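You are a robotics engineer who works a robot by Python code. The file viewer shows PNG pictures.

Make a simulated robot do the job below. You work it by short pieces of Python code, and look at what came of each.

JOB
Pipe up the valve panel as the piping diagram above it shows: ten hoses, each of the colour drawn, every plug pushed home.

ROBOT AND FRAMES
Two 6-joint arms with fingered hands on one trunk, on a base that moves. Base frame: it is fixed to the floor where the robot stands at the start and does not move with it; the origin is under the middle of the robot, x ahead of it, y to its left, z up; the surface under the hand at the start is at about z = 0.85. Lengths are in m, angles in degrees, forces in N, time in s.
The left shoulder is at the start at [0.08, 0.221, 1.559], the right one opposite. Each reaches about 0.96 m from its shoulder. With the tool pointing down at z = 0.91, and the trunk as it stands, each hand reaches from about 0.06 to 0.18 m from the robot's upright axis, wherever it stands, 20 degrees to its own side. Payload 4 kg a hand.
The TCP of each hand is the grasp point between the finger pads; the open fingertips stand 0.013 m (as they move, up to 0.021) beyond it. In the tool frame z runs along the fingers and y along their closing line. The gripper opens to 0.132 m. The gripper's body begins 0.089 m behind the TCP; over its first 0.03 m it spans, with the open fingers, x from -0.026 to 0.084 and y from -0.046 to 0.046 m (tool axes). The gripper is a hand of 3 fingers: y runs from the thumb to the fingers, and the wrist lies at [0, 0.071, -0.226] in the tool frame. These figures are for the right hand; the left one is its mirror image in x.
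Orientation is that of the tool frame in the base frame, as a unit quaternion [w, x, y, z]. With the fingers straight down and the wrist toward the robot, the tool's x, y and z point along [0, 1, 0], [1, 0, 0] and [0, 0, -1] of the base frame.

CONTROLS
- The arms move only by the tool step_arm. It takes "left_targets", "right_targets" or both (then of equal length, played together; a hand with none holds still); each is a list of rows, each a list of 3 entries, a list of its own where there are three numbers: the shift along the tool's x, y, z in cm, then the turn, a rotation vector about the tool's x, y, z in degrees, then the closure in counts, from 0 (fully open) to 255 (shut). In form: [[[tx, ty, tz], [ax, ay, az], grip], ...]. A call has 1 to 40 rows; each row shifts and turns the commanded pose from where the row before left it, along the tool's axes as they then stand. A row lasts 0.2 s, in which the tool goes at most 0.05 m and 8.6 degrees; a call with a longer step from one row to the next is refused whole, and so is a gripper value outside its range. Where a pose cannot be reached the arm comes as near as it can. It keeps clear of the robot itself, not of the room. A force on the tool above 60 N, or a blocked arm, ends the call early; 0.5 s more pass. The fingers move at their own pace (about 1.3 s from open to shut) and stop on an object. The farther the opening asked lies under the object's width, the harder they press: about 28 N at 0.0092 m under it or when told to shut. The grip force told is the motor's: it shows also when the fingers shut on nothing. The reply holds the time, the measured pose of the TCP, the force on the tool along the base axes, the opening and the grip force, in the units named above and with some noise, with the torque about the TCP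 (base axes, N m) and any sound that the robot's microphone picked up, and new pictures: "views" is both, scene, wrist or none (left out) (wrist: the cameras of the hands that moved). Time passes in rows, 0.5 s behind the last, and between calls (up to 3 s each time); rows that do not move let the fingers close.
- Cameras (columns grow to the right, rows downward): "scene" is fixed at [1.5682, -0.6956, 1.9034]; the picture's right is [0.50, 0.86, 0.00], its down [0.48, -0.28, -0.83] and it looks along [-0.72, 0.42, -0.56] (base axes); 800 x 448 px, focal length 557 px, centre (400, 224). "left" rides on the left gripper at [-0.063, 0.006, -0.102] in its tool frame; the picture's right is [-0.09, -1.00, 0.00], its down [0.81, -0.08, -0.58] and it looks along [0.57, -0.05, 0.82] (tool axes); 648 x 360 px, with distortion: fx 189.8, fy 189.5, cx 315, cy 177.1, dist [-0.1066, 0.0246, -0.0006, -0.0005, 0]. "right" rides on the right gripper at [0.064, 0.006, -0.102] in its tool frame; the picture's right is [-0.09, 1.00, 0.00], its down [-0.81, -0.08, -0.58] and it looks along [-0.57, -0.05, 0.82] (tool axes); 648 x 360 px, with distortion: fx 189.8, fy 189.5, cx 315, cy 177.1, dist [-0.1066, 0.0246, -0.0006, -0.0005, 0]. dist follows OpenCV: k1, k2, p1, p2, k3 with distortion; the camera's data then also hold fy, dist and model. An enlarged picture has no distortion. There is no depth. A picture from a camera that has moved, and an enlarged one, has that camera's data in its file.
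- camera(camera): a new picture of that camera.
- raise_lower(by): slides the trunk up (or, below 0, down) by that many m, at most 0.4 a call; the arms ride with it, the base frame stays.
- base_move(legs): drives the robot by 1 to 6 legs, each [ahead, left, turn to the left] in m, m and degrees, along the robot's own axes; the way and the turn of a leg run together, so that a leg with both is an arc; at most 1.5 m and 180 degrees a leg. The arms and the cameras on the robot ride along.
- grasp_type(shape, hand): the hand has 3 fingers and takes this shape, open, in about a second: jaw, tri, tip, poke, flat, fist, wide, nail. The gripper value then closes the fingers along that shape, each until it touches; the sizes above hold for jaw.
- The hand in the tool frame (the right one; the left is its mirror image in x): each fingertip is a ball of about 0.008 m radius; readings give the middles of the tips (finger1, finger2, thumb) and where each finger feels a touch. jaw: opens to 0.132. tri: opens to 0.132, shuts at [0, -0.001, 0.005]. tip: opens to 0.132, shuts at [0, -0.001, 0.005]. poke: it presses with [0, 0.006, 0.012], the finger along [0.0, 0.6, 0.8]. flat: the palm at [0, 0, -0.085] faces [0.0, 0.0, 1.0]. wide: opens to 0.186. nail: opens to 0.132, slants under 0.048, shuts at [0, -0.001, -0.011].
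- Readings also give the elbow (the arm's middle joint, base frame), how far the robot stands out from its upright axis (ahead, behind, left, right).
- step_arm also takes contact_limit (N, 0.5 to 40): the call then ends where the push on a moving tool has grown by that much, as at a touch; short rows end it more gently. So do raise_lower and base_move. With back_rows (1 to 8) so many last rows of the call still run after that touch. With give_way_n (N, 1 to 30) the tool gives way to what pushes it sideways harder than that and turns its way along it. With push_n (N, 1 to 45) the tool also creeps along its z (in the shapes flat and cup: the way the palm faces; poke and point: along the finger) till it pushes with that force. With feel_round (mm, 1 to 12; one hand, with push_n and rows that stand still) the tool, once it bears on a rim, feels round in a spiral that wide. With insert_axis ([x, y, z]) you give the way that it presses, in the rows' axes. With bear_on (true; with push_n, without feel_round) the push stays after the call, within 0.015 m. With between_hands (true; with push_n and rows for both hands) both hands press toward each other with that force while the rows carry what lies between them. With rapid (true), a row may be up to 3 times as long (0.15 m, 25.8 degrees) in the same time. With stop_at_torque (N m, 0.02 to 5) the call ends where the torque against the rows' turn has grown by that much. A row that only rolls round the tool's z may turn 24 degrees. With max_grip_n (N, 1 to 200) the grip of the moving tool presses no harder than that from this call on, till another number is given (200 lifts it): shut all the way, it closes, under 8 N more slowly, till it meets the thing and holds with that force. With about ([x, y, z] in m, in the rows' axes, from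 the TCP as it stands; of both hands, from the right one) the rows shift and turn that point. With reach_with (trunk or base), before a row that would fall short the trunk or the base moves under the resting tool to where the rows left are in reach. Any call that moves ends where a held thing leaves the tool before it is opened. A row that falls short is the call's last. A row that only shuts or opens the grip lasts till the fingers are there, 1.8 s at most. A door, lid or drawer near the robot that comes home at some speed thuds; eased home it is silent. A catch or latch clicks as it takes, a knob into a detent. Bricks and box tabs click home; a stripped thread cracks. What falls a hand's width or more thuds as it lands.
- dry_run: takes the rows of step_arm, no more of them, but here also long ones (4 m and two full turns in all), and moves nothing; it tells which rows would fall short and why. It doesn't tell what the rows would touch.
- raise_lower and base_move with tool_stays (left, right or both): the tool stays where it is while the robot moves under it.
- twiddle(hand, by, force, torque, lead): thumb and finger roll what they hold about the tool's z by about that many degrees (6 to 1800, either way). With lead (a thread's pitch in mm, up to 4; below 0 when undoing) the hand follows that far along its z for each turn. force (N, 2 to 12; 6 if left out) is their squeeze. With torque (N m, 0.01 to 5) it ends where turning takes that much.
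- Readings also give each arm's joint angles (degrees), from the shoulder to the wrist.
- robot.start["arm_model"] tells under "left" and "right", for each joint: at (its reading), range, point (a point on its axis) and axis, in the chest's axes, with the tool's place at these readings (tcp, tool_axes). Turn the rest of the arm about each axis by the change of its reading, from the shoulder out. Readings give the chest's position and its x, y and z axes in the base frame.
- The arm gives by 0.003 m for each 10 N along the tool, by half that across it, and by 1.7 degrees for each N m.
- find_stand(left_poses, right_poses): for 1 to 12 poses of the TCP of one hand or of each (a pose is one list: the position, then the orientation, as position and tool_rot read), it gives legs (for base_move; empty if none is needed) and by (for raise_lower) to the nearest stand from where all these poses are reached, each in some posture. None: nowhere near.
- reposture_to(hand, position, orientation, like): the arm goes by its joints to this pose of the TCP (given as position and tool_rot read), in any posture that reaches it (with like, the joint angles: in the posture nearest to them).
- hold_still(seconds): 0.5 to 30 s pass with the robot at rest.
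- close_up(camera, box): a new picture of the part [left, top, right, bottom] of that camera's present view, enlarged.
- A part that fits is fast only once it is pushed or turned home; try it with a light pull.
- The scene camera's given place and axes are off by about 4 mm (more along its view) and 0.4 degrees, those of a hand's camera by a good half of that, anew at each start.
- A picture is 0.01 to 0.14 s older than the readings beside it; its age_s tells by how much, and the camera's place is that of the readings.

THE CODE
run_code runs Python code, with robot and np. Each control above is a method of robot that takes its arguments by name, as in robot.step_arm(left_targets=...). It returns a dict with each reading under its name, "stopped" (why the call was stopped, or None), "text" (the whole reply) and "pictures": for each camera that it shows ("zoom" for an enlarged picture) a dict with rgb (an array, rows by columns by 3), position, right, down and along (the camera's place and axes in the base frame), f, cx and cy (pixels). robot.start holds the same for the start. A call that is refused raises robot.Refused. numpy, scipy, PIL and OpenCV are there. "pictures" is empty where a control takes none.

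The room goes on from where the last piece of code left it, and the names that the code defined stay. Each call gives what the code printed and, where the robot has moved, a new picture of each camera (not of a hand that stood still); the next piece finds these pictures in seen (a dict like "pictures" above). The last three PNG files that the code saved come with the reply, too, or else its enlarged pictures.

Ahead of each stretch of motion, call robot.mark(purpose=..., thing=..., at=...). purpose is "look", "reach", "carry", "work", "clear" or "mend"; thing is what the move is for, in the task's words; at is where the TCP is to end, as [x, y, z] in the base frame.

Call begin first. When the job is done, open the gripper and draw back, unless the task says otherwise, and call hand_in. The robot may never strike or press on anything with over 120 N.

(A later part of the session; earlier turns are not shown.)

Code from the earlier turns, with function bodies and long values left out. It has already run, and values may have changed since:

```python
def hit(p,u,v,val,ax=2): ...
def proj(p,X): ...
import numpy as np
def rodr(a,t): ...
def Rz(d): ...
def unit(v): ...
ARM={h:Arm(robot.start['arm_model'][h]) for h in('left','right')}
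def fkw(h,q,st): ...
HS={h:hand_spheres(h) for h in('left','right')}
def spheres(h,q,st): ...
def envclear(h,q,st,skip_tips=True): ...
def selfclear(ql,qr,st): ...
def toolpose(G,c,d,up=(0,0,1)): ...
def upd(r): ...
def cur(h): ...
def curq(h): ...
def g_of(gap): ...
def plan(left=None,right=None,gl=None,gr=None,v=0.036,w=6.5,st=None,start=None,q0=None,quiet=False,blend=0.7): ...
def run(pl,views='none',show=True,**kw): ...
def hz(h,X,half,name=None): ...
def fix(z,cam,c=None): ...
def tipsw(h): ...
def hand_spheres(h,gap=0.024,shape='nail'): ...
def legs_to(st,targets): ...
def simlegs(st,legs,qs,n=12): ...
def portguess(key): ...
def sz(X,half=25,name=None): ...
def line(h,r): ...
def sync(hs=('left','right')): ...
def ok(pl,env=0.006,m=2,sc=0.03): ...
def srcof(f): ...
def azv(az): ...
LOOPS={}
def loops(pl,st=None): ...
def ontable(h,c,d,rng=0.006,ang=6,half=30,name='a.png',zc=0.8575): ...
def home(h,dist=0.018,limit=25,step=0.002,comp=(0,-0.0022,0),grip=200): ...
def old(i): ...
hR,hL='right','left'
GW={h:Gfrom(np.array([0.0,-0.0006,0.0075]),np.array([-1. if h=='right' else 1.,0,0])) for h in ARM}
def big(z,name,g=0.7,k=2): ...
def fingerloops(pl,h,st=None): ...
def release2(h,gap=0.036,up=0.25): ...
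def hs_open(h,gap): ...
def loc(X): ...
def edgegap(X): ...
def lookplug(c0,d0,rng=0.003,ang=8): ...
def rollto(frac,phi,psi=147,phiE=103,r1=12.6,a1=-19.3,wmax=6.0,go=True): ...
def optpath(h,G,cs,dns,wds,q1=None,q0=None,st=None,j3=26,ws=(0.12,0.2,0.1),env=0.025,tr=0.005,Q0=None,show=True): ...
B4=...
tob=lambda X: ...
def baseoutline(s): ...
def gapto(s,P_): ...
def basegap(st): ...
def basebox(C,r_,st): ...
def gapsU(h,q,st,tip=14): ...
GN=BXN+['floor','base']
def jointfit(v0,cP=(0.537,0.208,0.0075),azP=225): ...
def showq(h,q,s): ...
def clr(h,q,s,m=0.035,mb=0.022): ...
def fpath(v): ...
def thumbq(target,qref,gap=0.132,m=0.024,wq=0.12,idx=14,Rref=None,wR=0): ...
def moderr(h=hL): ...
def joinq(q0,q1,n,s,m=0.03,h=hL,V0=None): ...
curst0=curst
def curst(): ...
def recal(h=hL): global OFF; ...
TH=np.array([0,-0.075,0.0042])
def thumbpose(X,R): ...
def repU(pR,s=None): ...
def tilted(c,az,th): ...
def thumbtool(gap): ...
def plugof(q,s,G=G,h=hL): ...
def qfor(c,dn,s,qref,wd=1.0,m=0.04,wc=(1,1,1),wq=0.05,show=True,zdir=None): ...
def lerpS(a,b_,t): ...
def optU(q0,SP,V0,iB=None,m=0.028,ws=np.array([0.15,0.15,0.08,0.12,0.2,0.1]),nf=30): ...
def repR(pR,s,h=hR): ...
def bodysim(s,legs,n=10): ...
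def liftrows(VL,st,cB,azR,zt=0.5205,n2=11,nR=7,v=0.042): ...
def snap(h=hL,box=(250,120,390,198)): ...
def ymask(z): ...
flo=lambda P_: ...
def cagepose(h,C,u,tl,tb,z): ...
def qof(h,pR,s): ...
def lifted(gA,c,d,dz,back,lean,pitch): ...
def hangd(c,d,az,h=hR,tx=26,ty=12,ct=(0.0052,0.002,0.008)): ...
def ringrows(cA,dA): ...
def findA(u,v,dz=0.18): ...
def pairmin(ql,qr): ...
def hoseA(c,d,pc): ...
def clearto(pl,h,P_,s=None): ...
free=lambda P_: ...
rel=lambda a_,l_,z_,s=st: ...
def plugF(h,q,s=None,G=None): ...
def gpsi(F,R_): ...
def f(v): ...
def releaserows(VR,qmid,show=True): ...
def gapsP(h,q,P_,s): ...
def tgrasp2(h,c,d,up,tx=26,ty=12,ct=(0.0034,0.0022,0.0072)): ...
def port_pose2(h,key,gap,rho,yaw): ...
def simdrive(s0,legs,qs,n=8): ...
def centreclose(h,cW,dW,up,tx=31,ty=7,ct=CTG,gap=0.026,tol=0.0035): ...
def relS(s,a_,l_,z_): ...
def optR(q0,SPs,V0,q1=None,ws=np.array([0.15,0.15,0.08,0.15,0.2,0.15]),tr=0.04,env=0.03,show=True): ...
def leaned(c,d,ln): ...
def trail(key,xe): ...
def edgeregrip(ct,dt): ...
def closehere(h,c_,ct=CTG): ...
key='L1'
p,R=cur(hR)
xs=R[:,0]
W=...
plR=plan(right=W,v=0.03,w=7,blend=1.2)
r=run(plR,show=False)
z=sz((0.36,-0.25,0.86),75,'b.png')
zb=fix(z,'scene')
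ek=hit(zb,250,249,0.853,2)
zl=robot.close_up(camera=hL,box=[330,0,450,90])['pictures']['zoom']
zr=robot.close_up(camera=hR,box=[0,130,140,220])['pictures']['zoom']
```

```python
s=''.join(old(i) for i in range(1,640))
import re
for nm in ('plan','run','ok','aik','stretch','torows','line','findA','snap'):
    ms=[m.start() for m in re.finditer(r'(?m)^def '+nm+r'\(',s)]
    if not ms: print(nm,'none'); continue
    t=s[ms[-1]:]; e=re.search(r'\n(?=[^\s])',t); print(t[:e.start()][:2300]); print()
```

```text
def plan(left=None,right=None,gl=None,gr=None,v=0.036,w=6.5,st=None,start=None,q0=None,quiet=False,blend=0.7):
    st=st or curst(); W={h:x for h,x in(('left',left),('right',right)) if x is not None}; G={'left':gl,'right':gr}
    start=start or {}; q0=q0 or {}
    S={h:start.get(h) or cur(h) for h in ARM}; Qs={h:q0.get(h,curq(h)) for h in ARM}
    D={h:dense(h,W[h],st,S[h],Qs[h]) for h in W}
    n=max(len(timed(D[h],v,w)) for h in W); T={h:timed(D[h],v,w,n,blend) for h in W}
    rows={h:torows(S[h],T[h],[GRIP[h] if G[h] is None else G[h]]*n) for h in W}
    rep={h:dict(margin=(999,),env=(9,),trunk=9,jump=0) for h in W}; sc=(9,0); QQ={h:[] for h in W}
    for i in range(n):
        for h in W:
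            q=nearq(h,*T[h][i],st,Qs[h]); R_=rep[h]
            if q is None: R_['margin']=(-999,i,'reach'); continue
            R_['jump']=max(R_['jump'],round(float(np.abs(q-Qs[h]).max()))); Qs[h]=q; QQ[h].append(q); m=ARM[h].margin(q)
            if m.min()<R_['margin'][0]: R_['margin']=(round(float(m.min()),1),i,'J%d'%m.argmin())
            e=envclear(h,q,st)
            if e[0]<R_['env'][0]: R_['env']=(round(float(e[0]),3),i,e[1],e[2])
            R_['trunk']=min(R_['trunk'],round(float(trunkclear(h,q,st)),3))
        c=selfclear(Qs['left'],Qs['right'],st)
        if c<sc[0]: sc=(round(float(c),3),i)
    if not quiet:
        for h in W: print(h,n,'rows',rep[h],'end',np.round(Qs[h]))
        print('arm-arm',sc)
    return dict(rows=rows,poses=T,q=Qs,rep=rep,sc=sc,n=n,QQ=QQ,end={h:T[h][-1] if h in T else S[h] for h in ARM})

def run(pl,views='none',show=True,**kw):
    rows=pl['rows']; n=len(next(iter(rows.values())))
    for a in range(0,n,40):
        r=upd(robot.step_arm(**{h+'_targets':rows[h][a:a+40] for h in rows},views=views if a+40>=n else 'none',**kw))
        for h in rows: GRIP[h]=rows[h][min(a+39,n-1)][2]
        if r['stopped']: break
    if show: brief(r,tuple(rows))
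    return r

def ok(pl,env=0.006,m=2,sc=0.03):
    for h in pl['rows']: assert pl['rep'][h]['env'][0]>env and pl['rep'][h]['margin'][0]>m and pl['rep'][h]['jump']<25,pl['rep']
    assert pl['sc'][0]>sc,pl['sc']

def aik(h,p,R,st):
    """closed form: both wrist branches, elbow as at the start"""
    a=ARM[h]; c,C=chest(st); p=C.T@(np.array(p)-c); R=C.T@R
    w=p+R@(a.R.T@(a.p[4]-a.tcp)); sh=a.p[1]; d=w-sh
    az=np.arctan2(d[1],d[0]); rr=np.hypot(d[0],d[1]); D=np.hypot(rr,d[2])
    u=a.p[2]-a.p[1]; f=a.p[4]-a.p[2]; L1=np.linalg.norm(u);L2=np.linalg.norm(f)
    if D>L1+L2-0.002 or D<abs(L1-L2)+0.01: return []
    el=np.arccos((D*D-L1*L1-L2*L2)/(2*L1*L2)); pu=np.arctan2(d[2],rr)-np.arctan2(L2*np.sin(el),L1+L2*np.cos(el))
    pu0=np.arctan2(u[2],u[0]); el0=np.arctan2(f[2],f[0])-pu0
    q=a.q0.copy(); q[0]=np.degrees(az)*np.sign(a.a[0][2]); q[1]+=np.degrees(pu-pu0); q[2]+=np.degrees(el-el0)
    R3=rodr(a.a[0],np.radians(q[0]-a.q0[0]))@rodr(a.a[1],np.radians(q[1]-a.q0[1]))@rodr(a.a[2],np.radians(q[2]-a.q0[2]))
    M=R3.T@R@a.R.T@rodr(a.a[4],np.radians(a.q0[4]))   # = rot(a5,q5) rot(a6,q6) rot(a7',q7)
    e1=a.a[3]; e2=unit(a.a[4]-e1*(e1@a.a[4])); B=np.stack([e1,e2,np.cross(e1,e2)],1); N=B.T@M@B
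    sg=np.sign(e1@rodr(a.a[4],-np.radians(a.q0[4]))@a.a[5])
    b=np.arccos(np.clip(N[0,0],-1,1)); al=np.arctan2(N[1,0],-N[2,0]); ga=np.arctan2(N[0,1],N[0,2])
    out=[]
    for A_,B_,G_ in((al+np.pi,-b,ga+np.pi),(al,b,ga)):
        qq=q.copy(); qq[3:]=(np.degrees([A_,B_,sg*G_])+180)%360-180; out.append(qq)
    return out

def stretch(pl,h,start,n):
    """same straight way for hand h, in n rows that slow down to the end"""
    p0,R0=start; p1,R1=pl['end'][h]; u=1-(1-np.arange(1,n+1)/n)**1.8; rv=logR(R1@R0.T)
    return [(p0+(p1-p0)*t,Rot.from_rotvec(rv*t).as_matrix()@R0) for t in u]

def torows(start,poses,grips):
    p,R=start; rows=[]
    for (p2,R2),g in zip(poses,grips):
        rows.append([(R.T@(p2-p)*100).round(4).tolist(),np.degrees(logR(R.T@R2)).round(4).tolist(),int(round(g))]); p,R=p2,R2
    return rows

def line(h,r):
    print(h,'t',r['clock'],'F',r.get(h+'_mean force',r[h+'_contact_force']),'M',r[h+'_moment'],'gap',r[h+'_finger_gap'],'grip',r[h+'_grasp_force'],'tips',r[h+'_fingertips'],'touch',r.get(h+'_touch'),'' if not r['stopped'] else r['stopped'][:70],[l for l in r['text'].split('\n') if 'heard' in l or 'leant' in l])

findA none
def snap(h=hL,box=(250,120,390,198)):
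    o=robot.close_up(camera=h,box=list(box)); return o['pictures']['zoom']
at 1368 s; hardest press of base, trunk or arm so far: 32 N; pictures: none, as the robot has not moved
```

```python
st=curst(); HS[hR]=hand_spheres(hR,0.021,'jaw'); HS[hL]=hs_open(hL,0.05); print(GN,TH)
THo=np.array([0,-0.020,0.0045])
def hookpose(X,az,ln,z=0.0085):
    fw=azv(az); lf=np.cross([0,0,1],fw); R=rodr(-lf,np.radians(ln))@np.stack([lf,fw,[0,0,-1]],1); return np.array([X[0],X[1],z])-R@THo,R
print(hookpose((0,0),90,40)[1].round(2))
for SG in ((-0.30,-0.36,95,0.75),(-0.27,-0.34,95,0.75),(-0.24,-0.33,95,0.75)):
    print(SG,'body',bodysim(SG,[[0,0,0]]))
    for X,az,ln in (((0.05,0.262),82,42),((0.0,0.255),85,42),((-0.2,0.21),100,42),((-0.40,0.16),115,42)):
        print('  ',X,repR(hookpose(X,az,ln),SG))
    cB=relS(SG,0.477,-0.133,0.006); gA=toolpose(GW[hR],cB,azv(SG[2]-88)); uH=azv(SG[2]-88); CG=relS(SG,0.484,0.08,0); gC=cagepose(hL,CG,uH,20,3,0.04)
    print('   plug',cB.round(3),repR(gA,SG),'cage',CG.round(3),repR(gC,SG,hL),'up',repR(lifted(gA,cB,uH,0.22,0.02,43,20),SG),'top',repR(cagepose(hL,CG,uH,27,38,0.29),SG,hL))
```

```text
['table', 'apron', 'leg1', 'leg2', 'barL', 'barB', 'skirt', 'frame', 'wall', 'floor', 'base'] [ 0.     -0.075   0.0042]
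[[-1.    0.    0.  ]
 [ 0.    0.77  0.64]
 [-0.    0.64 -0.77]]
(-0.3, -0.36, 95, 0.75) body [np.float64(0.192)]
   (0.05, 0.262) ([21.0, 18.0, 49.0, 0.0, -66.0, -8.0], [('frame', 49), ('floor', 21), ('base', 33)], np.float64(0.206))
   (0.0, 0.255) ([15.0, 14.0, 55.0, 0.0, -67.0, -5.0], [('floor', 21), ('base', 5)], np.float64(0.18))
   (-0.2, 0.21) ([-9.0, 7.0, 65.0, -0.0, -70.0, 4.0], [('floor', 21), ('base', -25)], np.float64(0.115))
   (-0.4, 0.16) ([-34.0, 15.0, 54.0, -1.0, -67.0, 14.0], [('floor', 20), ('base', -14)], np.float64(0.123))
   plug [-0.209  0.127  0.006] ([-11.0, 24.0, 41.0, 6.0, -104.0, 8.0], [('floor', 20), ('base', 48)], np.float64(0.203)) cage [-0.422  0.115  0.   ] ([-7.0, 18.0, 52.0, 22.0, -105.0, 2.0], [('floor', 44), ('base', 28)], np.float64(0.179)) up ([-32.0, -6.0, 112.0, -20.0, -112.0, 23.0], [('base', 23)], np.float64(0.05)) top ([-8.0, -6.0, 122.0, 29.0, -110.0, 21.0], [('base', 23)], np.float64(0.05))
(-0.27, -0.34, 95, 0.75) body [np.float64(0.162)]
   (0.05, 0.262) ([18.0, 13.0, 57.0, 0.0, -68.0, -5.0], [('frame', 49), ('floor', 21), ('base', 1)], np.float64(0.171))
   (0.0, 0.255) ([12.0, 10.0, 61.0, 0.0, -69.0, -2.0], [('floor', 21), ('base', -18)], np.float64(0.149))
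   (-0.2, 0.21) ([-14.0, 5.0, 67.0, -0.0, -70.0, 9.0], [('floor', 21), ('base', -27)], np.float64(0.1))
   (-0.4, 0.16) ([-38.0, 16.0, 53.0, -1.0, -67.0, 19.0], [('floor', 20), ('base', -13)], np.float64(0.121))
   plug [-0.179  0.147  0.006] ([-11.0, 24.0, 41.0, 6.0, -104.0, 8.0], [('floor', 20), ('base', 48)], np.float64(0.203)) cage [-0.392  0.135  0.   ] ([-7.0, 18.0, 52.0, 22.0, -105.0, 2.0], [('floor', 44), ('base', 28)], np.float64(0.179)) up ([-32.0, -6.0, 112.0, -20.0, -112.0, 23.0], [('base', 23)], np.float64(0.05)) top ([-8.0, -6.0, 122.0, 29.0, -110.0, 21.0], [('base', 23)], np.float64(0.05))
(-0.24, -0.33, 95, 0.75) body [np.float64(0.132)]
   (0.05, 0.262) ([14.0, 10.0, 61.0, 0.0, -69.0, -1.0], [('frame', 49), ('floor', 21), ('base', -16)], np.float64(0.15))
   (0.0, 0.255) ([8.0, 8.0, 64.0, -0.0, -70.0, 2.0], [('floor', 21), ('base', -24)], np.float64(0.132))
   (-0.2, 0.21) ([-19.0, 6.0, 67.0, -0.0, -70.0, 14.0], [('floor', 21), ('base', -26)], np.float64(0.097))
   (-0.4, 0.16) ([-42.0, 19.0, 48.0, -1.0, -65.0, 22.0], [('floor', 20), ('base', -7)], np.float64(0.128))
   plug [-0.149  0.157  0.006] ([-11.0, 24.0, 41.0, 6.0, -104.0, 8.0], [('floor', 20), ('base', 48)], np.float64(0.203)) cage [-0.362  0.145  0.   ] ([-7.0, 18.0, 52.0, 22.0, -105.0, 2.0], [('floor', 44), ('base', 28)], np.float64(0.179)) up ([-32.0, -6.0, 112.0, -20.0, -112.0, 23.0], [('base', 23)], np.float64(0.05)) top ([-8.0, -6.0, 122.0, 29.0, -110.0, 21.0], [('base', 23)], np.float64(0.05))
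at 1368 s; hardest press of base, trunk or arm so far: 32 N; pictures: none, as the robot has not moved
```

```python
for SG in ((-0.28,-0.36,95,0.75),(-0.27,-0.38,93,0.75)):
    print(SG)
    for X,az in (((0.05,0.26),80),((0.0,0.25),84),((-0.1,0.22),94),((-0.2,0.19),105),((-0.3,0.165),117),((-0.41,0.14),128)):
        for ln in (10,18,26,34): print('  ',X,ln,str(repR(hookpose(X,az,ln),SG)).replace('np.float64','').replace('.0,',','))
```

```text
(-0.28, -0.36, 95, 0.75)
   (0.05, 0.26) 10 none
   (0.05, 0.26) 18 none
   (0.05, 0.26) 26 ([18, 33, 28, -1, -75, -2.0], [('frame', 45), ('floor', 21)], (0.284))
   (0.05, 0.26) 34 ([18, 23, 44, -0, -73, -3.0], [('frame', 48), ('floor', 21)], (0.231))
   (0.0, 0.25) 10 none
   (0.0, 0.25) 18 none
   (0.0, 0.25) 26 ([12, 26, 39, -0, -80, -1.0], [('floor', 21)], (0.245))
   (0.0, 0.25) 34 ([13, 19, 51, -0, -75, -2.0], [('floor', 21), ('base', 28)], (0.202))
   (-0.1, 0.22) 10 none
   (-0.1, 0.22) 18 ([1, 27, 39, -0, -87, -0.0], [('floor', 21)], (0.235))
   (-0.1, 0.22) 26 ([1, 18, 52, -0, -84, -0.0], [('floor', 21), ('base', 29)], (0.188))
   (-0.1, 0.22) 34 ([1, 12, 60, -0, -78, -0.0], [('floor', 21), ('base', -6)], (0.152))
   (-0.2, 0.19) 10 none
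   (-0.2, 0.19) 18 ([-11, 23, 44, 1, -90, 1.0], [('floor', 21), ('base', 49)], (0.201))
   (-0.2, 0.19) 26 ([-11, 16, 56, 0, -85, 1.0], [('floor', 21), ('base', 12)], (0.16))
   (-0.2, 0.19) 34 ([-12, 10, 63, 0, -79, 2.0], [('floor', 21), ('base', -17)], (0.126))
   (-0.3, 0.165) 10 none
   (-0.3, 0.165) 18 ([-24, 28, 37, 1, -87, 1.0], [('floor', 20)], (0.204))
   (-0.3, 0.165) 26 ([-24, 19, 51, 0, -84, 2.0], [('floor', 21), ('base', 16)], (0.159))
   (-0.3, 0.165) 34 ([-24, 13, 59, 0, -78, 2.0], [('floor', 21), ('base', -13)], (0.126))
   (-0.41, 0.14) 10 none
   (-0.41, 0.14) 18 none
   (-0.41, 0.14) 26 ([-36, 30, 33, 1, -77, 2.0], [('floor', 20), ('base', 48)], (0.191))
   (-0.41, 0.14) 34 ([-36, 21, 46, 0, -74, 3.0], [('floor', 20), ('base', 8)], (0.151))
(-0.27, -0.38, 93, 0.75)
   (0.05, 0.26) 10 none
   (0.05, 0.26) 18 none
   (0.05, 0.26) 26 none
   (0.05, 0.26) 34 ([14, 30, 32, -0, -68, -1.0], [('frame', 48), ('floor', 21)], (0.267))
   (0.0, 0.25) 10 none
   (0.0, 0.25) 18 none
   (0.0, 0.25) 26 none
   (0.0, 0.25) 34 ([9, 25, 41, 0, -72, 0.0], [('floor', 21)], (0.233))
   (-0.1, 0.22) 10 none
   (-0.1, 0.22) 18 none
   (-0.1, 0.22) 26 ([-2, 25, 42, 0, -81, 1.0], [('floor', 21)], (0.222))
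   (-0.1, 0.22) 34 ([-2, 18, 52, 0, -76, 1.0], [('floor', 21), ('base', 23)], (0.181))
   (-0.2, 0.19) 10 none
   (-0.2, 0.19) 18 ([-14, 33, 28, 1, -83, 2.0], [('floor', 21)], (0.247))
   (-0.2, 0.19) 26 ([-14, 22, 46, 1, -82, 2.0], [('floor', 21), ('base', 44)], (0.192))
   (-0.2, 0.19) 34 ([-14, 15, 55, 0, -77, 2.0], [('floor', 21), ('base', 6)], (0.154))
   (-0.3, 0.165) 10 none
   (-0.3, 0.165) 18 none
   (-0.3, 0.165) 26 ([-25, 26, 39, 0, -79, 1.0], [('floor', 20)], (0.195))
   (-0.3, 0.165) 34 ([-26, 19, 50, 0, -75, 2.0], [('floor', 21), ('base', 11)], (0.155))
   (-0.41, 0.14) 10 none
   (-0.41, 0.14) 18 none
   (-0.41, 0.14) 26 none
   (-0.41, 0.14) 34 ([-37, 30, 32, 0, -68, 2.0], [('floor', 20), ('base', 42)], (0.187))
at 1368 s; hardest press of base, trunk or arm so far: 32 N; pictures: none, as the robot has not moved
```

```python
st=curst(); SG=(-0.28,-0.36,95,0.75); qs={h:curq(h) for h in ARM}; HS[hR]=hand_spheres(hR,0.038,'jaw'); HS[hL]=hand_spheres(hL,0.03,'jaw')
for WP in ([(-0.08,-0.80,92),(-0.24,-0.58,88),SG[:3]],[(-0.10,-0.76,88),(-0.27,-0.38,92)]):
    legs=legs_to(st,WP); print(legs); simlegs(st,legs,qs); print(simdrive(st,legs,qs),bodysim(st,legs))
    x,y,h_=st[:3]; o=[]
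    for a_,b_,t in legs:
        for k in range(5):
            d=Rz(h_+t/10)@np.array([a_/5,b_/5,0]); x+=d[0];y+=d[1];h_+=t/5; C,r_=spheres(hL,qs[hL],(x,y,h_,st[3])); i=(C[:,0]-r_).argmin(); o.append(np.r_[C[i,0]-r_[i],C[i,1:]].round(2).tolist())
    print(o)
for z_ in (1.415,1.2,1.0,0.85,0.75):
    s=(*SG[:3],z_); print(z_,[(h,round(envclear(h,qs[h],s)[0],3),envclear(h,qs[h],s)[2],round(gapsU(h,qs[h],s,None)[1][-1],3),fkw(h,qs[h],s)[0].round(2).tolist()) for h in ARM])
```

```text
[[0.0354, 0.4231, -8.91], [0.22, 0.16, -4.0], [0.2211, 0.0342, 7.0]]
end [-0.28  -0.36  95.002] {'left': (0.191, 1, 7, 23, 'bench'), 'right': (0.095, 0, 0, 17, 'table'), 'base': (0.158, 0, 0, 'leg1')}
[95, 104, 126, 150, 181, 215, 242, 259, 242, 225, 209, 197, 191, 191, 197, 205, 210, 210, 209, 206, 198, 171, 144, 117] [np.float64(0.617), np.float64(0.594), np.float64(0.544)]
[[-0.27, -0.48, 1.07], [-0.34, -0.47, 1.07], [-0.41, -0.46, 1.07], [-0.49, -0.45, 1.07], [-0.56, -0.43, 1.07], [-0.59, -0.38, 1.07], [-0.62, -0.33, 1.07], [-0.64, -0.28, 1.07], [-0.67, -0.23, 1.07], [-0.7, -0.18, 1.07], [-0.71, -0.15, 1.07], [-0.73, -0.11, 1.07], [-0.74, -0.08, 1.07], [-0.76, -0.05, 1.07], [-0.78, -0.01, 1.07]]
[[0.0621, 0.4414, -12.91], [0.3801, 0.17, 4.0]]
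end [-0.27  -0.38  92.002] {'left': (0.225, 1, 10, 34, 'bench'), 'right': (0.095, 0, 0, 17, 'table'), 'base': (0.154, 0, 1, 'leg1')}
[95, 102, 122, 144, 171, 201, 228, 253, 236, 221, 216, 222, 238, 231, 183, 137] [np.float64(0.616), np.float64(0.572)]
[[-0.27, -0.47, 1.07], [-0.34, -0.45, 1.07], [-0.41, -0.42, 1.07], [-0.48, -0.39, 1.07], [-0.56, -0.36, 1.07], [-0.59, -0.29, 1.07], [-0.63, -0.22, 1.07], [-0.67, -0.15, 1.07], [-0.71, -0.08, 1.07], [-0.75, -0.01, 1.07]]
1.415 [('left', np.float64(0.212), 'bench', np.float64(0.61), [-0.68, 0.12, 0.87]), ('right', np.float64(0.117), 'wall', np.float64(0.691), [-0.3, 0.25, 1.0])]
1.2 [('left', np.float64(0.181), 'bench', np.float64(0.414), [-0.68, 0.12, 0.66]), ('right', np.float64(0.117), 'wall', np.float64(0.476), [-0.3, 0.25, 0.78])]
1.0 [('left', np.float64(0.181), 'bench', np.float64(0.26), [-0.68, 0.12, 0.46]), ('right', np.float64(0.117), 'wall', np.float64(0.276), [-0.3, 0.25, 0.58])]
0.85 [('left', np.float64(0.181), 'bench', np.float64(0.124), [-0.68, 0.12, 0.31]), ('right', np.float64(0.117), 'wall', np.float64(0.126), [-0.3, 0.25, 0.43])]
0.75 [('left', np.float64(0.181), 'bench', np.float64(0.024), [-0.68, 0.12, 0.21]), ('right', np.float64(0.117), 'wall', np.float64(0.026), [-0.3, 0.25, 0.33])]
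at 1368 s; hardest press of base, trunk or arm so far: 32 N; pictures: none, as the robot has not moved
```

```python
legs=legs_to(st,[(-0.10,-0.76,88),SG[:3]]); simlegs(st,legs,qs)
robot.mark(purpose='mend',thing='blue hose on the floor by the door',at=hookpose((0.05,0.26),80,31)[0].tolist())
r=upd(robot.base_move(legs=legs)); print(r['stopped'],r['clock']); assert not r['stopped']; sync(); st=recal(hR); print(np.round(st,3))
r=upd(robot.raise_lower(by=-0.4)); print(r['stopped'],r['clock']); assert not r['stopped']
r=upd(robot.raise_lower(by=round(float(0.75-curst0()[3]),3))); print(r['stopped'],r['clock']); sync(); OFF=np.zeros(3); st=recal(hR); print(np.round(st,3)); moderr(hL)
```

```text
end [-0.28  -0.36  95.002] {'left': (0.213, 1, 10, 34, 'bench'), 'right': (0.095, 0, 0, 17, 'table'), 'base': (0.154, 0, 1, 'leg1')}
None 1373.6
model err mm [-3.   4.5  1.2] deg [0.02 0.05 0.1 ] elbow [-0.1284 -0.1929  1.058 ] [1.4 2.3 4.9] q [-41.2   8.2  90.7 -45.5 -67.9  97.2]
[-0.28  -0.353 94.968  1.42 ]
None 1379.1
None 1383.0
model err mm [ 0.1  5.3 -2.2] deg [-0.07 -0.03 -0.01] elbow [-0.1296 -0.1911  0.3836] [1.3 6.  1.5] q [-41.1   8.3  90.8 -45.4 -67.8  97. ]
[-0.278 -0.354 94.968  0.745]
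model err mm [0.1 0.3 1. ] deg [ 0.03 -0.2   0.15] elbow [-0.5191 -0.2753  0.3689] [-0.3 -0.4 -0.4] q [  31.8   -2.2  103.8   22.1 -103.5  -14.3]
at 1383 s; hardest press of base, trunk or arm so far: 32 N; pictures: scene, right, left
```

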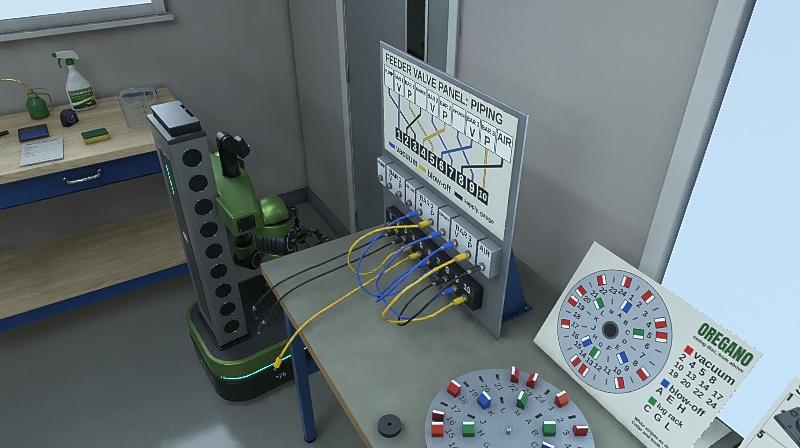

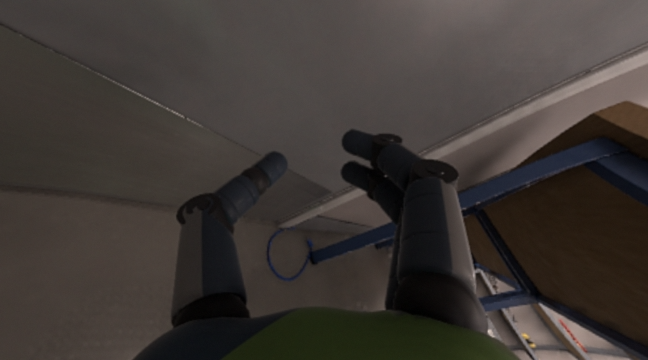

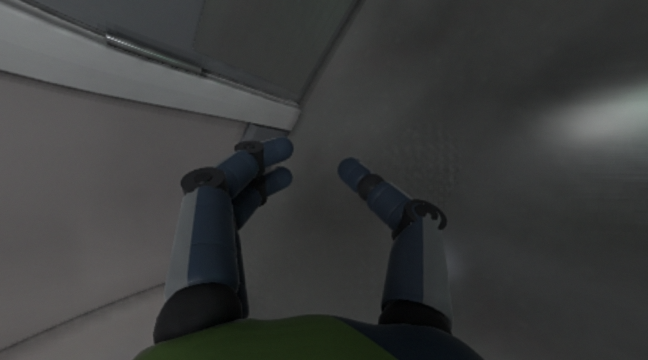

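```python
z=hz(hR,np.array([0.12,0.28,0.0]),40); big(z,'a.png',0.6,2); zf=fix(z,hR)
print([np.round(proj(zf,x_)*2).astype(int).tolist() for x_ in B4])
```

```text
[[796, 382], [745, 503], [657, 594], [546, 581], [457, 439], [459, 282], [525, 186], [599, 160]]
at 1383 s; hardest press of base, trunk or arm so far: 32 N; pictures: a.png
```

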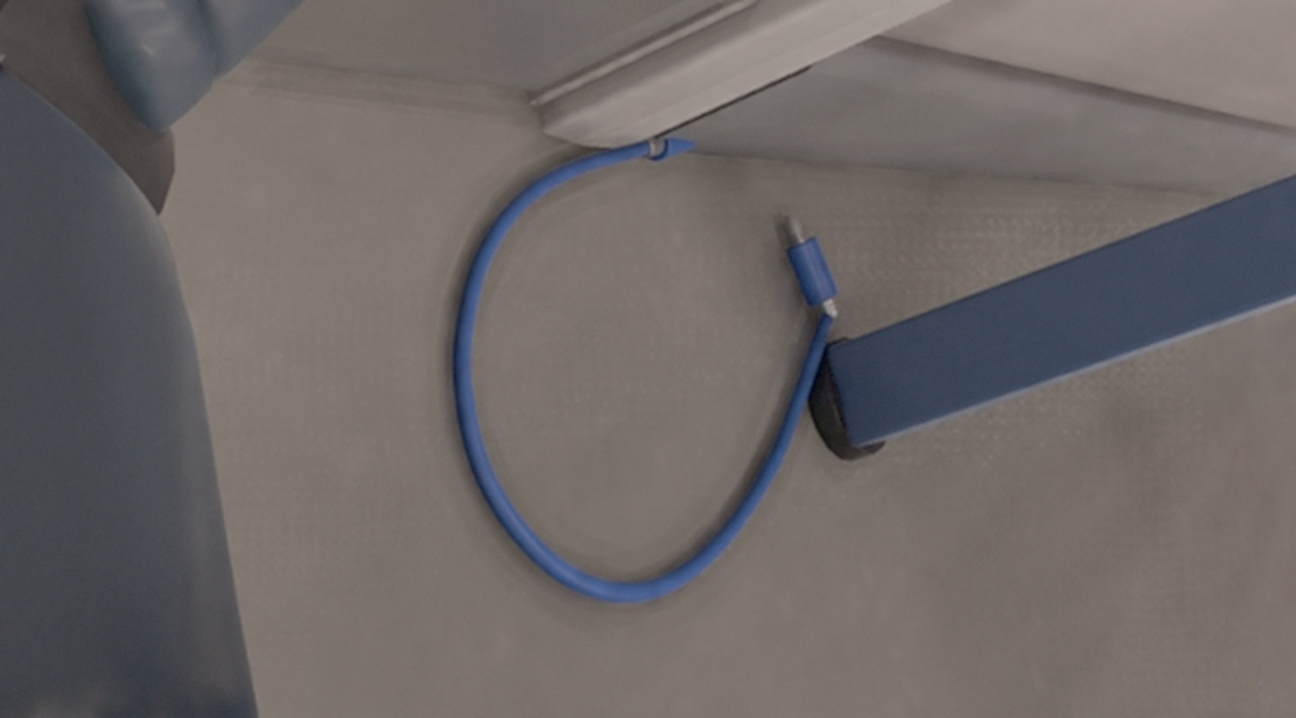

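```python
HS[hR]=hand_spheres(hR,0.03,'jaw'); st=curst(); q0=curq(hR)
preH=hookpose((0.04,0.258),80,31,z=0.035); qh=qof(hR,preH,st); print(qh.round())
VH=joinq(q0,qh,3,st,m=0.035,h=hR)
pl=plan(right=[(*fkw(hR,q,st)[:2],'j') for q in VH]+[(*preH,'j')],gr=g_of(0.021),v=0.04,w=8,blend=1.5)
print([int(np.delete(gapsU(hR,q,st,None)[1],9).min()*1e3) for q in pl['QQ'][hR]],[round(p_[2]*1e3) for p_,_ in pl['poses'][hR]]); t_=robot.dry_run(right_targets=pl['rows'][hR])['text']; print(t_[:200])
if t_.startswith('every row') and pl['rep'][hR]['env'][0]>0.03:
    robot.mark(purpose='mend',thing='blue hose on the floor: thumb into its loop',at=hookpose((0.04,0.258),80,31)[0].tolist())
    r=run(pl,show=False); line(hR,r); sync(); st=recal(hR); print(tipsw(hR))
```

```text
[ 17.  20.  55.  -0. -84.  -2.]
[-27.0, 16.0, 88.0, -31.0, -80.0, 85.0] [-0.2   0.32  0.32] wall 0.042
[-13.0, 16.0, 76.0, -19.0, -86.0, 62.0] [-0.1   0.3   0.19] base 0.035
[1.0, 18.0, 65.0, -9.0, -86.0, 30.0] [-0.02  0.3   0.1 ] base 0.035
right 15 rows {'margin': (29.0, 9, 'J4'), 'env': (0.041, 12, 9, 'frame'), 'trunk': 0.085, 'jump': 12} end [ 17.  20.  55.  -0. -84.  -2.]
arm-arm (0.199, 0)
[23, 29, 38, 42, 38, 36, 38, 35, 33, 33, 32, 32, 33, 37, 39] [327, 325, 319, 305, 283, 255, 225, 196, 168, 141, 115, 91, 69, 54, 49]
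every row is in reach
right fingertips at the last pose, as now bent (base frame): [[0.034, 0.299, 0.058], [0.057, 0.294, 0.058], [0.038, 0.252, 0.032]]
right t 1387.2 F [1.0, 0.7, -0.4] M [-0.03, -0.03, 0.01] gap 0.0206 grip 0.0 tips [[0.0118, 0.0182, 0.0056], [-0.0119, 0.0178, 0.0049], [-0.0001, -0.0193, 0.004]] touch None  []
model err mm [ 0.8 -0.   1.1] deg [-0.03 -0.07 -0.04] elbow [-0.0315 -0.0998  0.4043] [ 0.4 -4.1  0.1] q [ 16.5  19.7  54.9   0.  -83.6  -1.5]
[[0.0333 0.2926 0.0527]
 [0.0565 0.2878 0.053 ]
 [0.0392 0.2581 0.0347]]
at 1387 s; hardest press of base, trunk or arm so far: 32 N; pictures: scene, right
```

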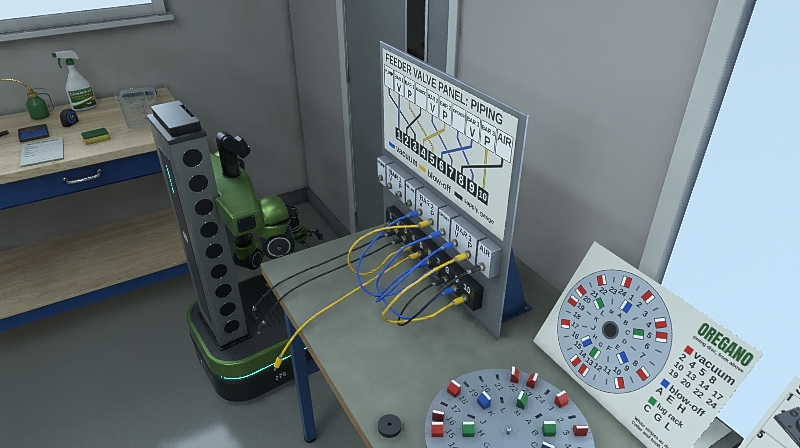

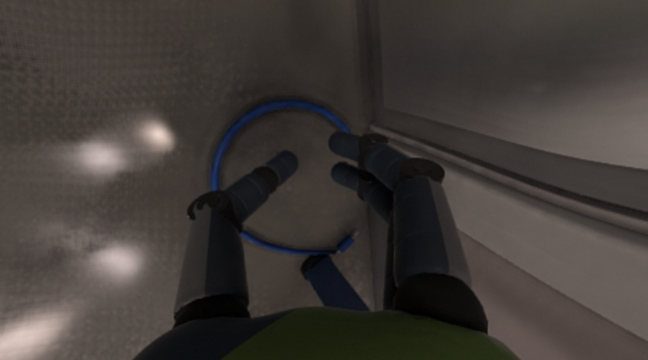

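```python
g_=hookpose((0.036,0.258),80,31,z=0.004)
pl=plan(right=[(*g_,'l')],v=0.005,w=3,quiet=True)
r=run(pl,contact_limit=2.0,show=False); line(hR,r); sync((hR,)); zt=tipsw(hR)[2,2]; print(tipsw(hR)[2])
zh=float(np.clip(zt+0.0008,0.0085,0.0115))
Wh=[((0.0,0.25),84,29),((-0.1,0.224),94,23),((-0.2,0.198),105,19)]
pl=plan(right=[(*hookpose(X,az,ln,zh),'l') for X,az,ln in Wh],v=0.018,w=4,blend=1.0); print([round((p_+R_@THo)[2]*1e3,1) for p_,R_ in pl['poses'][hR]],[int(np.delete(gapsU(hR,q,st,None)[1],9).min()*1e3) for q in pl['QQ'][hR]])
t_=robot.dry_run(right_targets=pl['rows'][hR])['text']; print(t_[:60])
if r['stopped'] and zt<0.0125 and t_.startswith('every row'):
    robot.mark(purpose='mend',thing='blue hose: draw it out of the corner',at=hookpose((-0.42,0.15),128,27)[0].tolist())
    r=run(pl,show=False); line(hR,r); sync(); print(tipsw(hR)[2])
```

```text
right t 1389.5 F [-0.2, 0.3, -0.5] M [0.02, 0.03, 0.02] gap 0.0206 grip 0.0 tips [[0.0118, 0.0182, 0.0056], [-0.0119, 0.0178, 0.0049], [-0.0001, -0.0193, 0.004]] touch None stopped in row 9 (right hand): the force on the tool changed by as muc []
[0.037  0.2574 0.0088]
right 16 rows {'margin': (24.7, 15, 'J4'), 'env': (0.051, 0, 9, 'frame'), 'trunk': 0.192, 'jump': 2} end [-12.  22.  47.   1. -90.   2.]
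arm-arm (0.298, 15)
[np.float64(8.2), np.float64(8.7), np.float64(9.3), np.float64(9.5), np.float64(9.5), np.float64(9.5), np.float64(9.5), np.float64(9.5), np.float64(9.6), np.float64(9.6), np.float64(9.6), np.float64(9.5), np.float64(9.6), np.float64(9.6), np.float64(9.6), np.float64(9.6)] [43, 39, 36, 33, 32, 31, 31, 32, 32, 33, 33, 34, 36, 38, 40, 41]
every row is in reach
right fingertips at the last pose, as 
right t 1393.2 F [0.9, 1.4, 2.2] M [-0.03, 0.0, 0.04] gap 0.0213 grip 0.2 tips [[0.0118, 0.0182, 0.0056], [-0.0119, 0.0178, 0.0049], [-0.0001, -0.0193, 0.004]] touch None  []
[-0.1998  0.198   0.012 ]
at 1393 s; hardest press of base, trunk or arm so far: 32 N; pictures: scene, right
```

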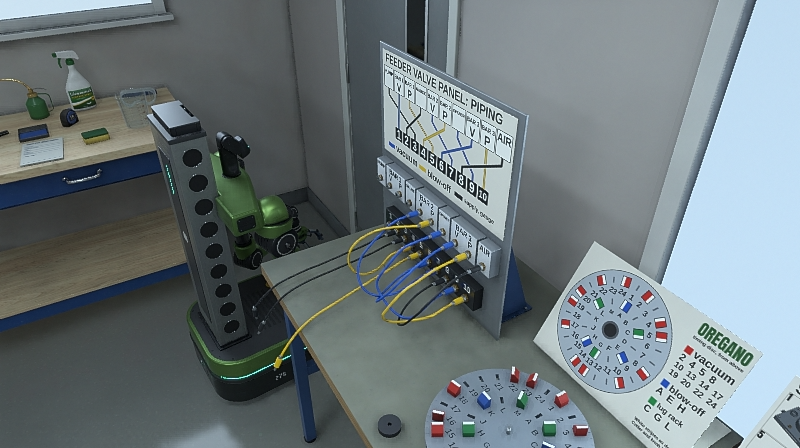

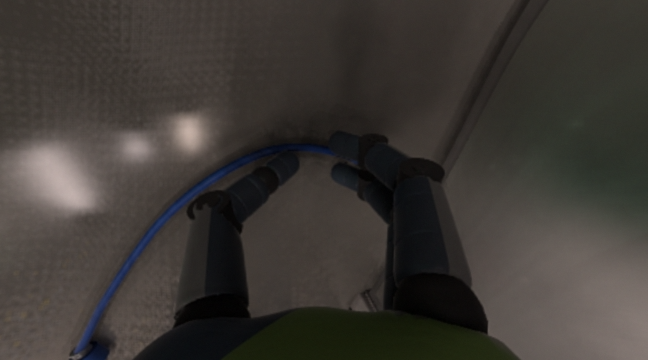

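```python
P=robot.camera(camera=hR)['pictures'][hR]; big(P,'a.png',0.55,2); pr=fix(P,hR)
for u,v in ((95,350),(85,335),(115,285),(160,220),(215,177),(260,153),(300,147),(330,152),(368,297)): print((u,v),hit(pr,u,v,0.003,2).round(3))
z=robot.close_up(camera=hR,box=[20,270,180,360])['pictures']['zoom']; big(z,'b.png',0.55,1)
z2=robot.close_up(camera=hR,box=[300,250,420,320])['pictures']['zoom']; big(z2,'c.png',0.55,1)
```

```text
(95, 350) [0.015 0.016 0.003]
(85, 335) [-0.019  0.022  0.003]
(115, 285) [-0.085  0.063  0.003]
(160, 220) [-0.152  0.112  0.003]
(215, 177) [-0.186  0.153  0.003]
(260, 153) [-0.204  0.183  0.003]
(300, 147) [-0.208  0.21   0.003]
(330, 152) [-0.205  0.234  0.003]
(368, 297) [0.097 0.382 0.003]
at 1393 s; hardest press of base, trunk or arm so far: 32 N; pictures: a.png, b.png, c.png
```

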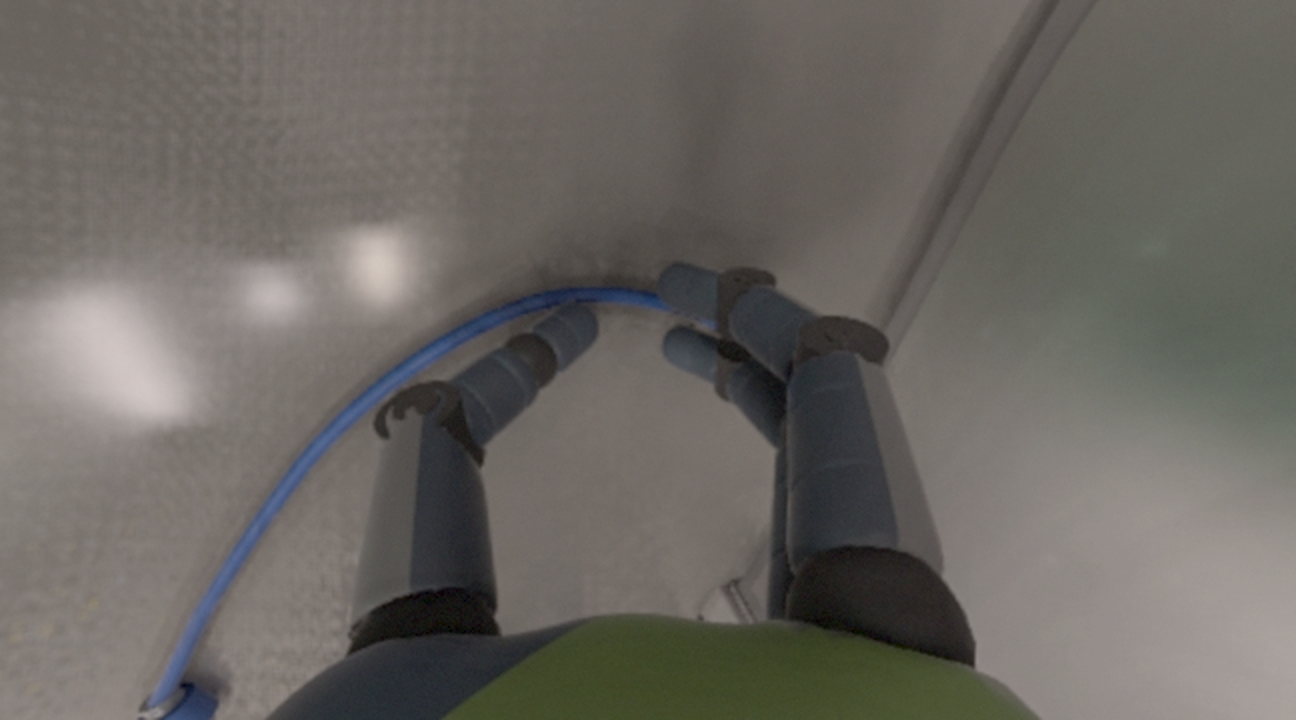

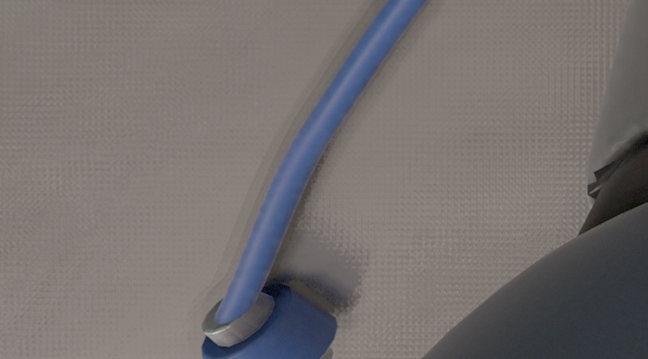

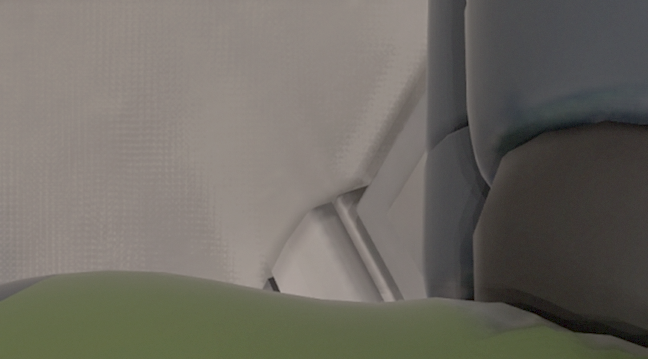

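```python
st=recal(hR); HS[hR]=hand_spheres(hR,0.021,'jaw'); HS[hL]=hs_open(hL,0.05)
uH=azv(st[2]-90); cB0=relS(st,0.485,-0.14,0.006); dB0=azv(st[2]-70); gA=toolpose(GW[hR],cB0,dB0); rdyR=(gA[0]+[0,0,0.085],rodr(uH,np.radians(17))@gA[1]); print(repR(rdyR,st))
rdyL=cagepose(hL,relS(st,0.49,0.10,0),uH,20,17,0.11); print(repR(rdyL,st,hL))
p,R=cur(hR); qL0=curq(hL); qc=qof(hL,rdyL,st); pm,Rm=fkw(hL,(qL0+qc)/2,st)[:2]
pl=plan(right=[(p+[0.006,0,0.025],R,'l'),(*rdyR,'j')],left=[(pm+[0,0.01,0],Rm,'j'),(*rdyL,'j')],gl=g_of(0.05),gr=g_of(0.021),v=0.03,w=6,blend=1.2)
print([[int(np.delete(gapsU(h,q,st,None)[1],9).min()*1e3) for q in pl['QQ'][h]] for h in (hL,hR)],[int(selfclear(a_,b_,st)*1e3) for a_,b_ in zip(pl['QQ'][hL],pl['QQ'][hR])])
t_=robot.dry_run(left_targets=pl['rows'][hL],right_targets=pl['rows'][hR])['text']; print(t_[:60])
if t_.startswith('every row') and pl['sc'][0]>0.04:
    robot.mark(purpose='mend',thing='blue hose on the floor: right hand toward its plug, left hand toward its middle',at=[0.0,0.02,0.01])
    r=run(pl,show=False); line(hR,r); sync()
```

```text
model err mm [-0.5 -2.3  1.1] deg [-0.17  0.    0.09] elbow [-0.1155 -0.0867  0.4138] [-0.9 -1.4  1.1] q [-11.7  22.2  47.3   0.5 -90.2   1.9]
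([-15.0, 6.0, 83.0, -8.0, -112.0, -5.0], [('base', 0)], np.float64(0.102))
([-6.0, 5.0, 84.0, 22.0, -110.0, 5.0], [('base', -1)], np.float64(0.108))
left 12 rows {'margin': (5.0, 11, 'J4'), 'env': (0.182, 1, 37, 'bench'), 'trunk': 0.086, 'jump': 4} end [  -6.    5.   84.   22. -110.    5.]
right 12 rows {'margin': (2.5, 11, 'J4'), 'env': (0.117, 0, 28, 'wall'), 'trunk': 0.102, 'jump': 4} end [ -15.    6.   83.   -8. -112.   -5.]
arm-arm (0.116, 11)
[[20, 20, 19, 16, 12, 8, 6, 4, 2, 0, 0, -1], [41, 38, 33, 27, 22, 16, 9, 4, 1, 0, 0, 0]] [298, 297, 294, 290, 275, 248, 221, 194, 168, 142, 123, 116]
every row is in reach
left fingertips at the last pose, as n
right t 1396.8 F [0.2, 1.4, -0.1] M [0.01, -0.03, 0.0] gap 0.02 grip 0.1 tips [[0.0118, 0.0182, 0.0056], [-0.0119, 0.0178, 0.0049], [-0.0001, -0.0193, 0.004]] touch None  []
at 1397 s; hardest press of base, trunk or arm so far: 32 N; pictures: scene, right, left
```

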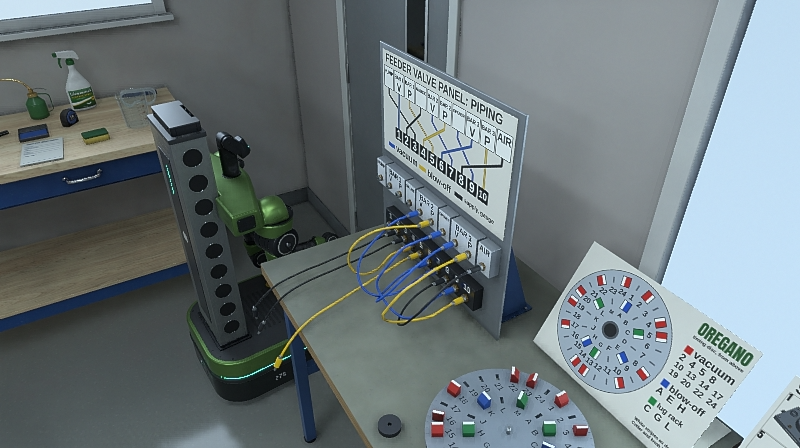

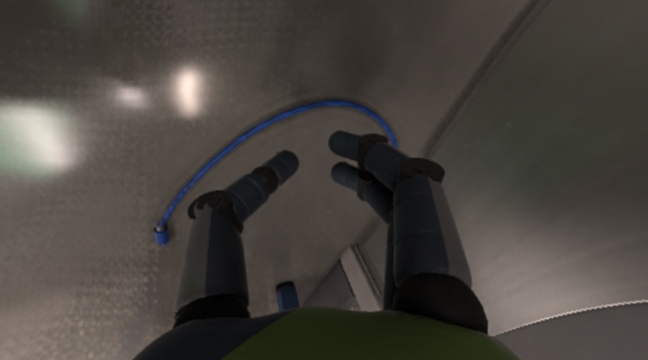

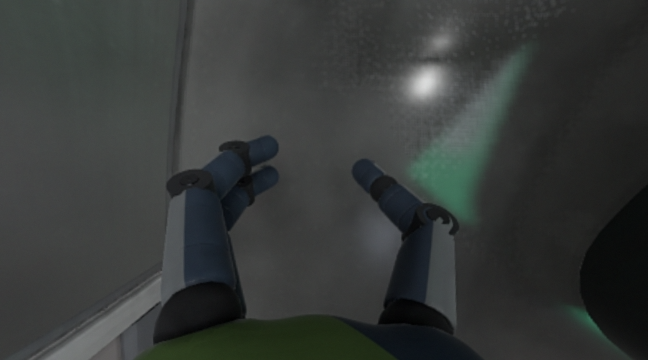

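```python
P=robot.camera(camera=hR)['pictures'][hR]; pr=fix(P,hR)
HB=np.array([hit(pr,u,v,0.003,2) for u,v in ((163,222),(180,196),(210,165),(245,137),(285,114),(325,103),(360,108),(385,127),(395,145))]); print(HB.round(3).tolist())
g=hit(pr,161,236,0.0075,2); print(g); z=hz(hR,g,22); big(z,'a.png',0.55,2); print([l for l in r['text'].split('\n') if 'elbow' in l or 'leant' in l][:3]); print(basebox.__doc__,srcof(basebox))
```

```text
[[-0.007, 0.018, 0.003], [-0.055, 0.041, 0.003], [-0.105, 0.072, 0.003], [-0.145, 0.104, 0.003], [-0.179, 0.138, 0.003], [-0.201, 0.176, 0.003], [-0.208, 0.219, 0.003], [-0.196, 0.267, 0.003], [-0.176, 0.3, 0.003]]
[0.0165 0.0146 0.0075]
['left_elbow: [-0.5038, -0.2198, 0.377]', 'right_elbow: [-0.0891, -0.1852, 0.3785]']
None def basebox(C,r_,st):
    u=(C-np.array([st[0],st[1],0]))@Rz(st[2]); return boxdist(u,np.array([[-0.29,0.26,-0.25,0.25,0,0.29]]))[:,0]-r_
at 1397 s; hardest press of base, trunk or arm so far: 32 N; pictures: a.png
```

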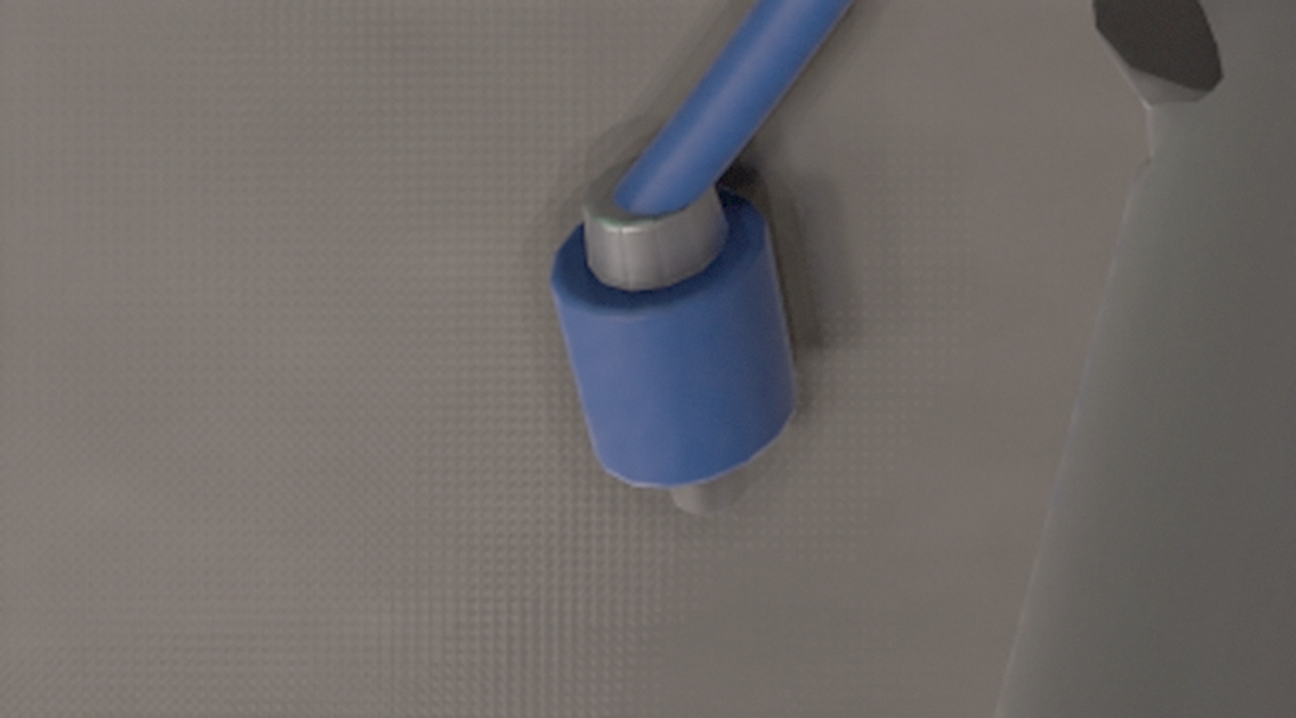

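```python
cA,dA=ontable(hR,(0.016,0.0146,0.0065),azv(0),rng=0.01,ang=15,half=22,zc=0.0065,name='a.png'); azA=np.degrees(np.arctan2(dA[1],dA[0])); print(cA,azA)
Pc=np.vstack([cA,HB]); sl=np.r_[0,np.cumsum(np.linalg.norm(np.diff(Pc,axis=0),axis=1))]; print(sl.round(3))
def alongH(s_): 
    f=lambda t: np.array([np.interp(t,sl,Pc[:,k]) for k in range(2)]); u=unit(np.r_[f(s_-0.02)-f(s_+0.02),0]); return np.r_[f(s_),0],u
CG,uC=alongH(0.205); print(CG,np.degrees(np.arctan2(uC[1],uC[0])))
gA=toolpose(GW[hR],cA,dA); uH=unit(np.r_[(cA-CG)[:2],0]); print('chord',np.degrees(np.arctan2(uH[1],uH[0])),np.linalg.norm((cA-CG)[:2]))
uG=unit(uH+uC); gC=cagepose(hL,CG,uG,20,3,0.04)
for SG in ((-0.35,-0.335,60,st[3]),(-0.36,-0.32,57,st[3]),(-0.34,-0.35,63,st[3])):
    qa,qc=qof(hR,gA,SG),qof(hL,gC,SG); print(SG[:3],'R',repR(gA,SG),'L',repR(gC,SG,hL),round(selfclear(qc,qa,SG),3) if qa is not None and qc is not None else None)
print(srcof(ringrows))
```

```text
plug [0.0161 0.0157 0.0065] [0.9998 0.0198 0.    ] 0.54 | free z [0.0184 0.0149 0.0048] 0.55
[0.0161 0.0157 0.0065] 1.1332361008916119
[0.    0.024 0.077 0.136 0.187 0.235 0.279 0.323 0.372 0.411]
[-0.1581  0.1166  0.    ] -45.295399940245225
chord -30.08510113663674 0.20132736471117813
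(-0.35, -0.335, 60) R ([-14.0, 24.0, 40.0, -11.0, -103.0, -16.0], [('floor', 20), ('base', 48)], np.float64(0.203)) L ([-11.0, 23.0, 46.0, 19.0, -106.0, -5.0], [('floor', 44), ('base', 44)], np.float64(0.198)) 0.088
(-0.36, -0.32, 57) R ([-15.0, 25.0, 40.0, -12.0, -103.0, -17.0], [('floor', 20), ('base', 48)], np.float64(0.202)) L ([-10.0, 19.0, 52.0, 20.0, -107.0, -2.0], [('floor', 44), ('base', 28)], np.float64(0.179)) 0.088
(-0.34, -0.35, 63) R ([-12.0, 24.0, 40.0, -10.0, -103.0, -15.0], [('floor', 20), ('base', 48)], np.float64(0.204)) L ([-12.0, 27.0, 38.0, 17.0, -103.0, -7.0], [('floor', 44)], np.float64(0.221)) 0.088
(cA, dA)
at 1397 s; hardest press of base, trunk or arm so far: 32 N; pictures: a.png
```

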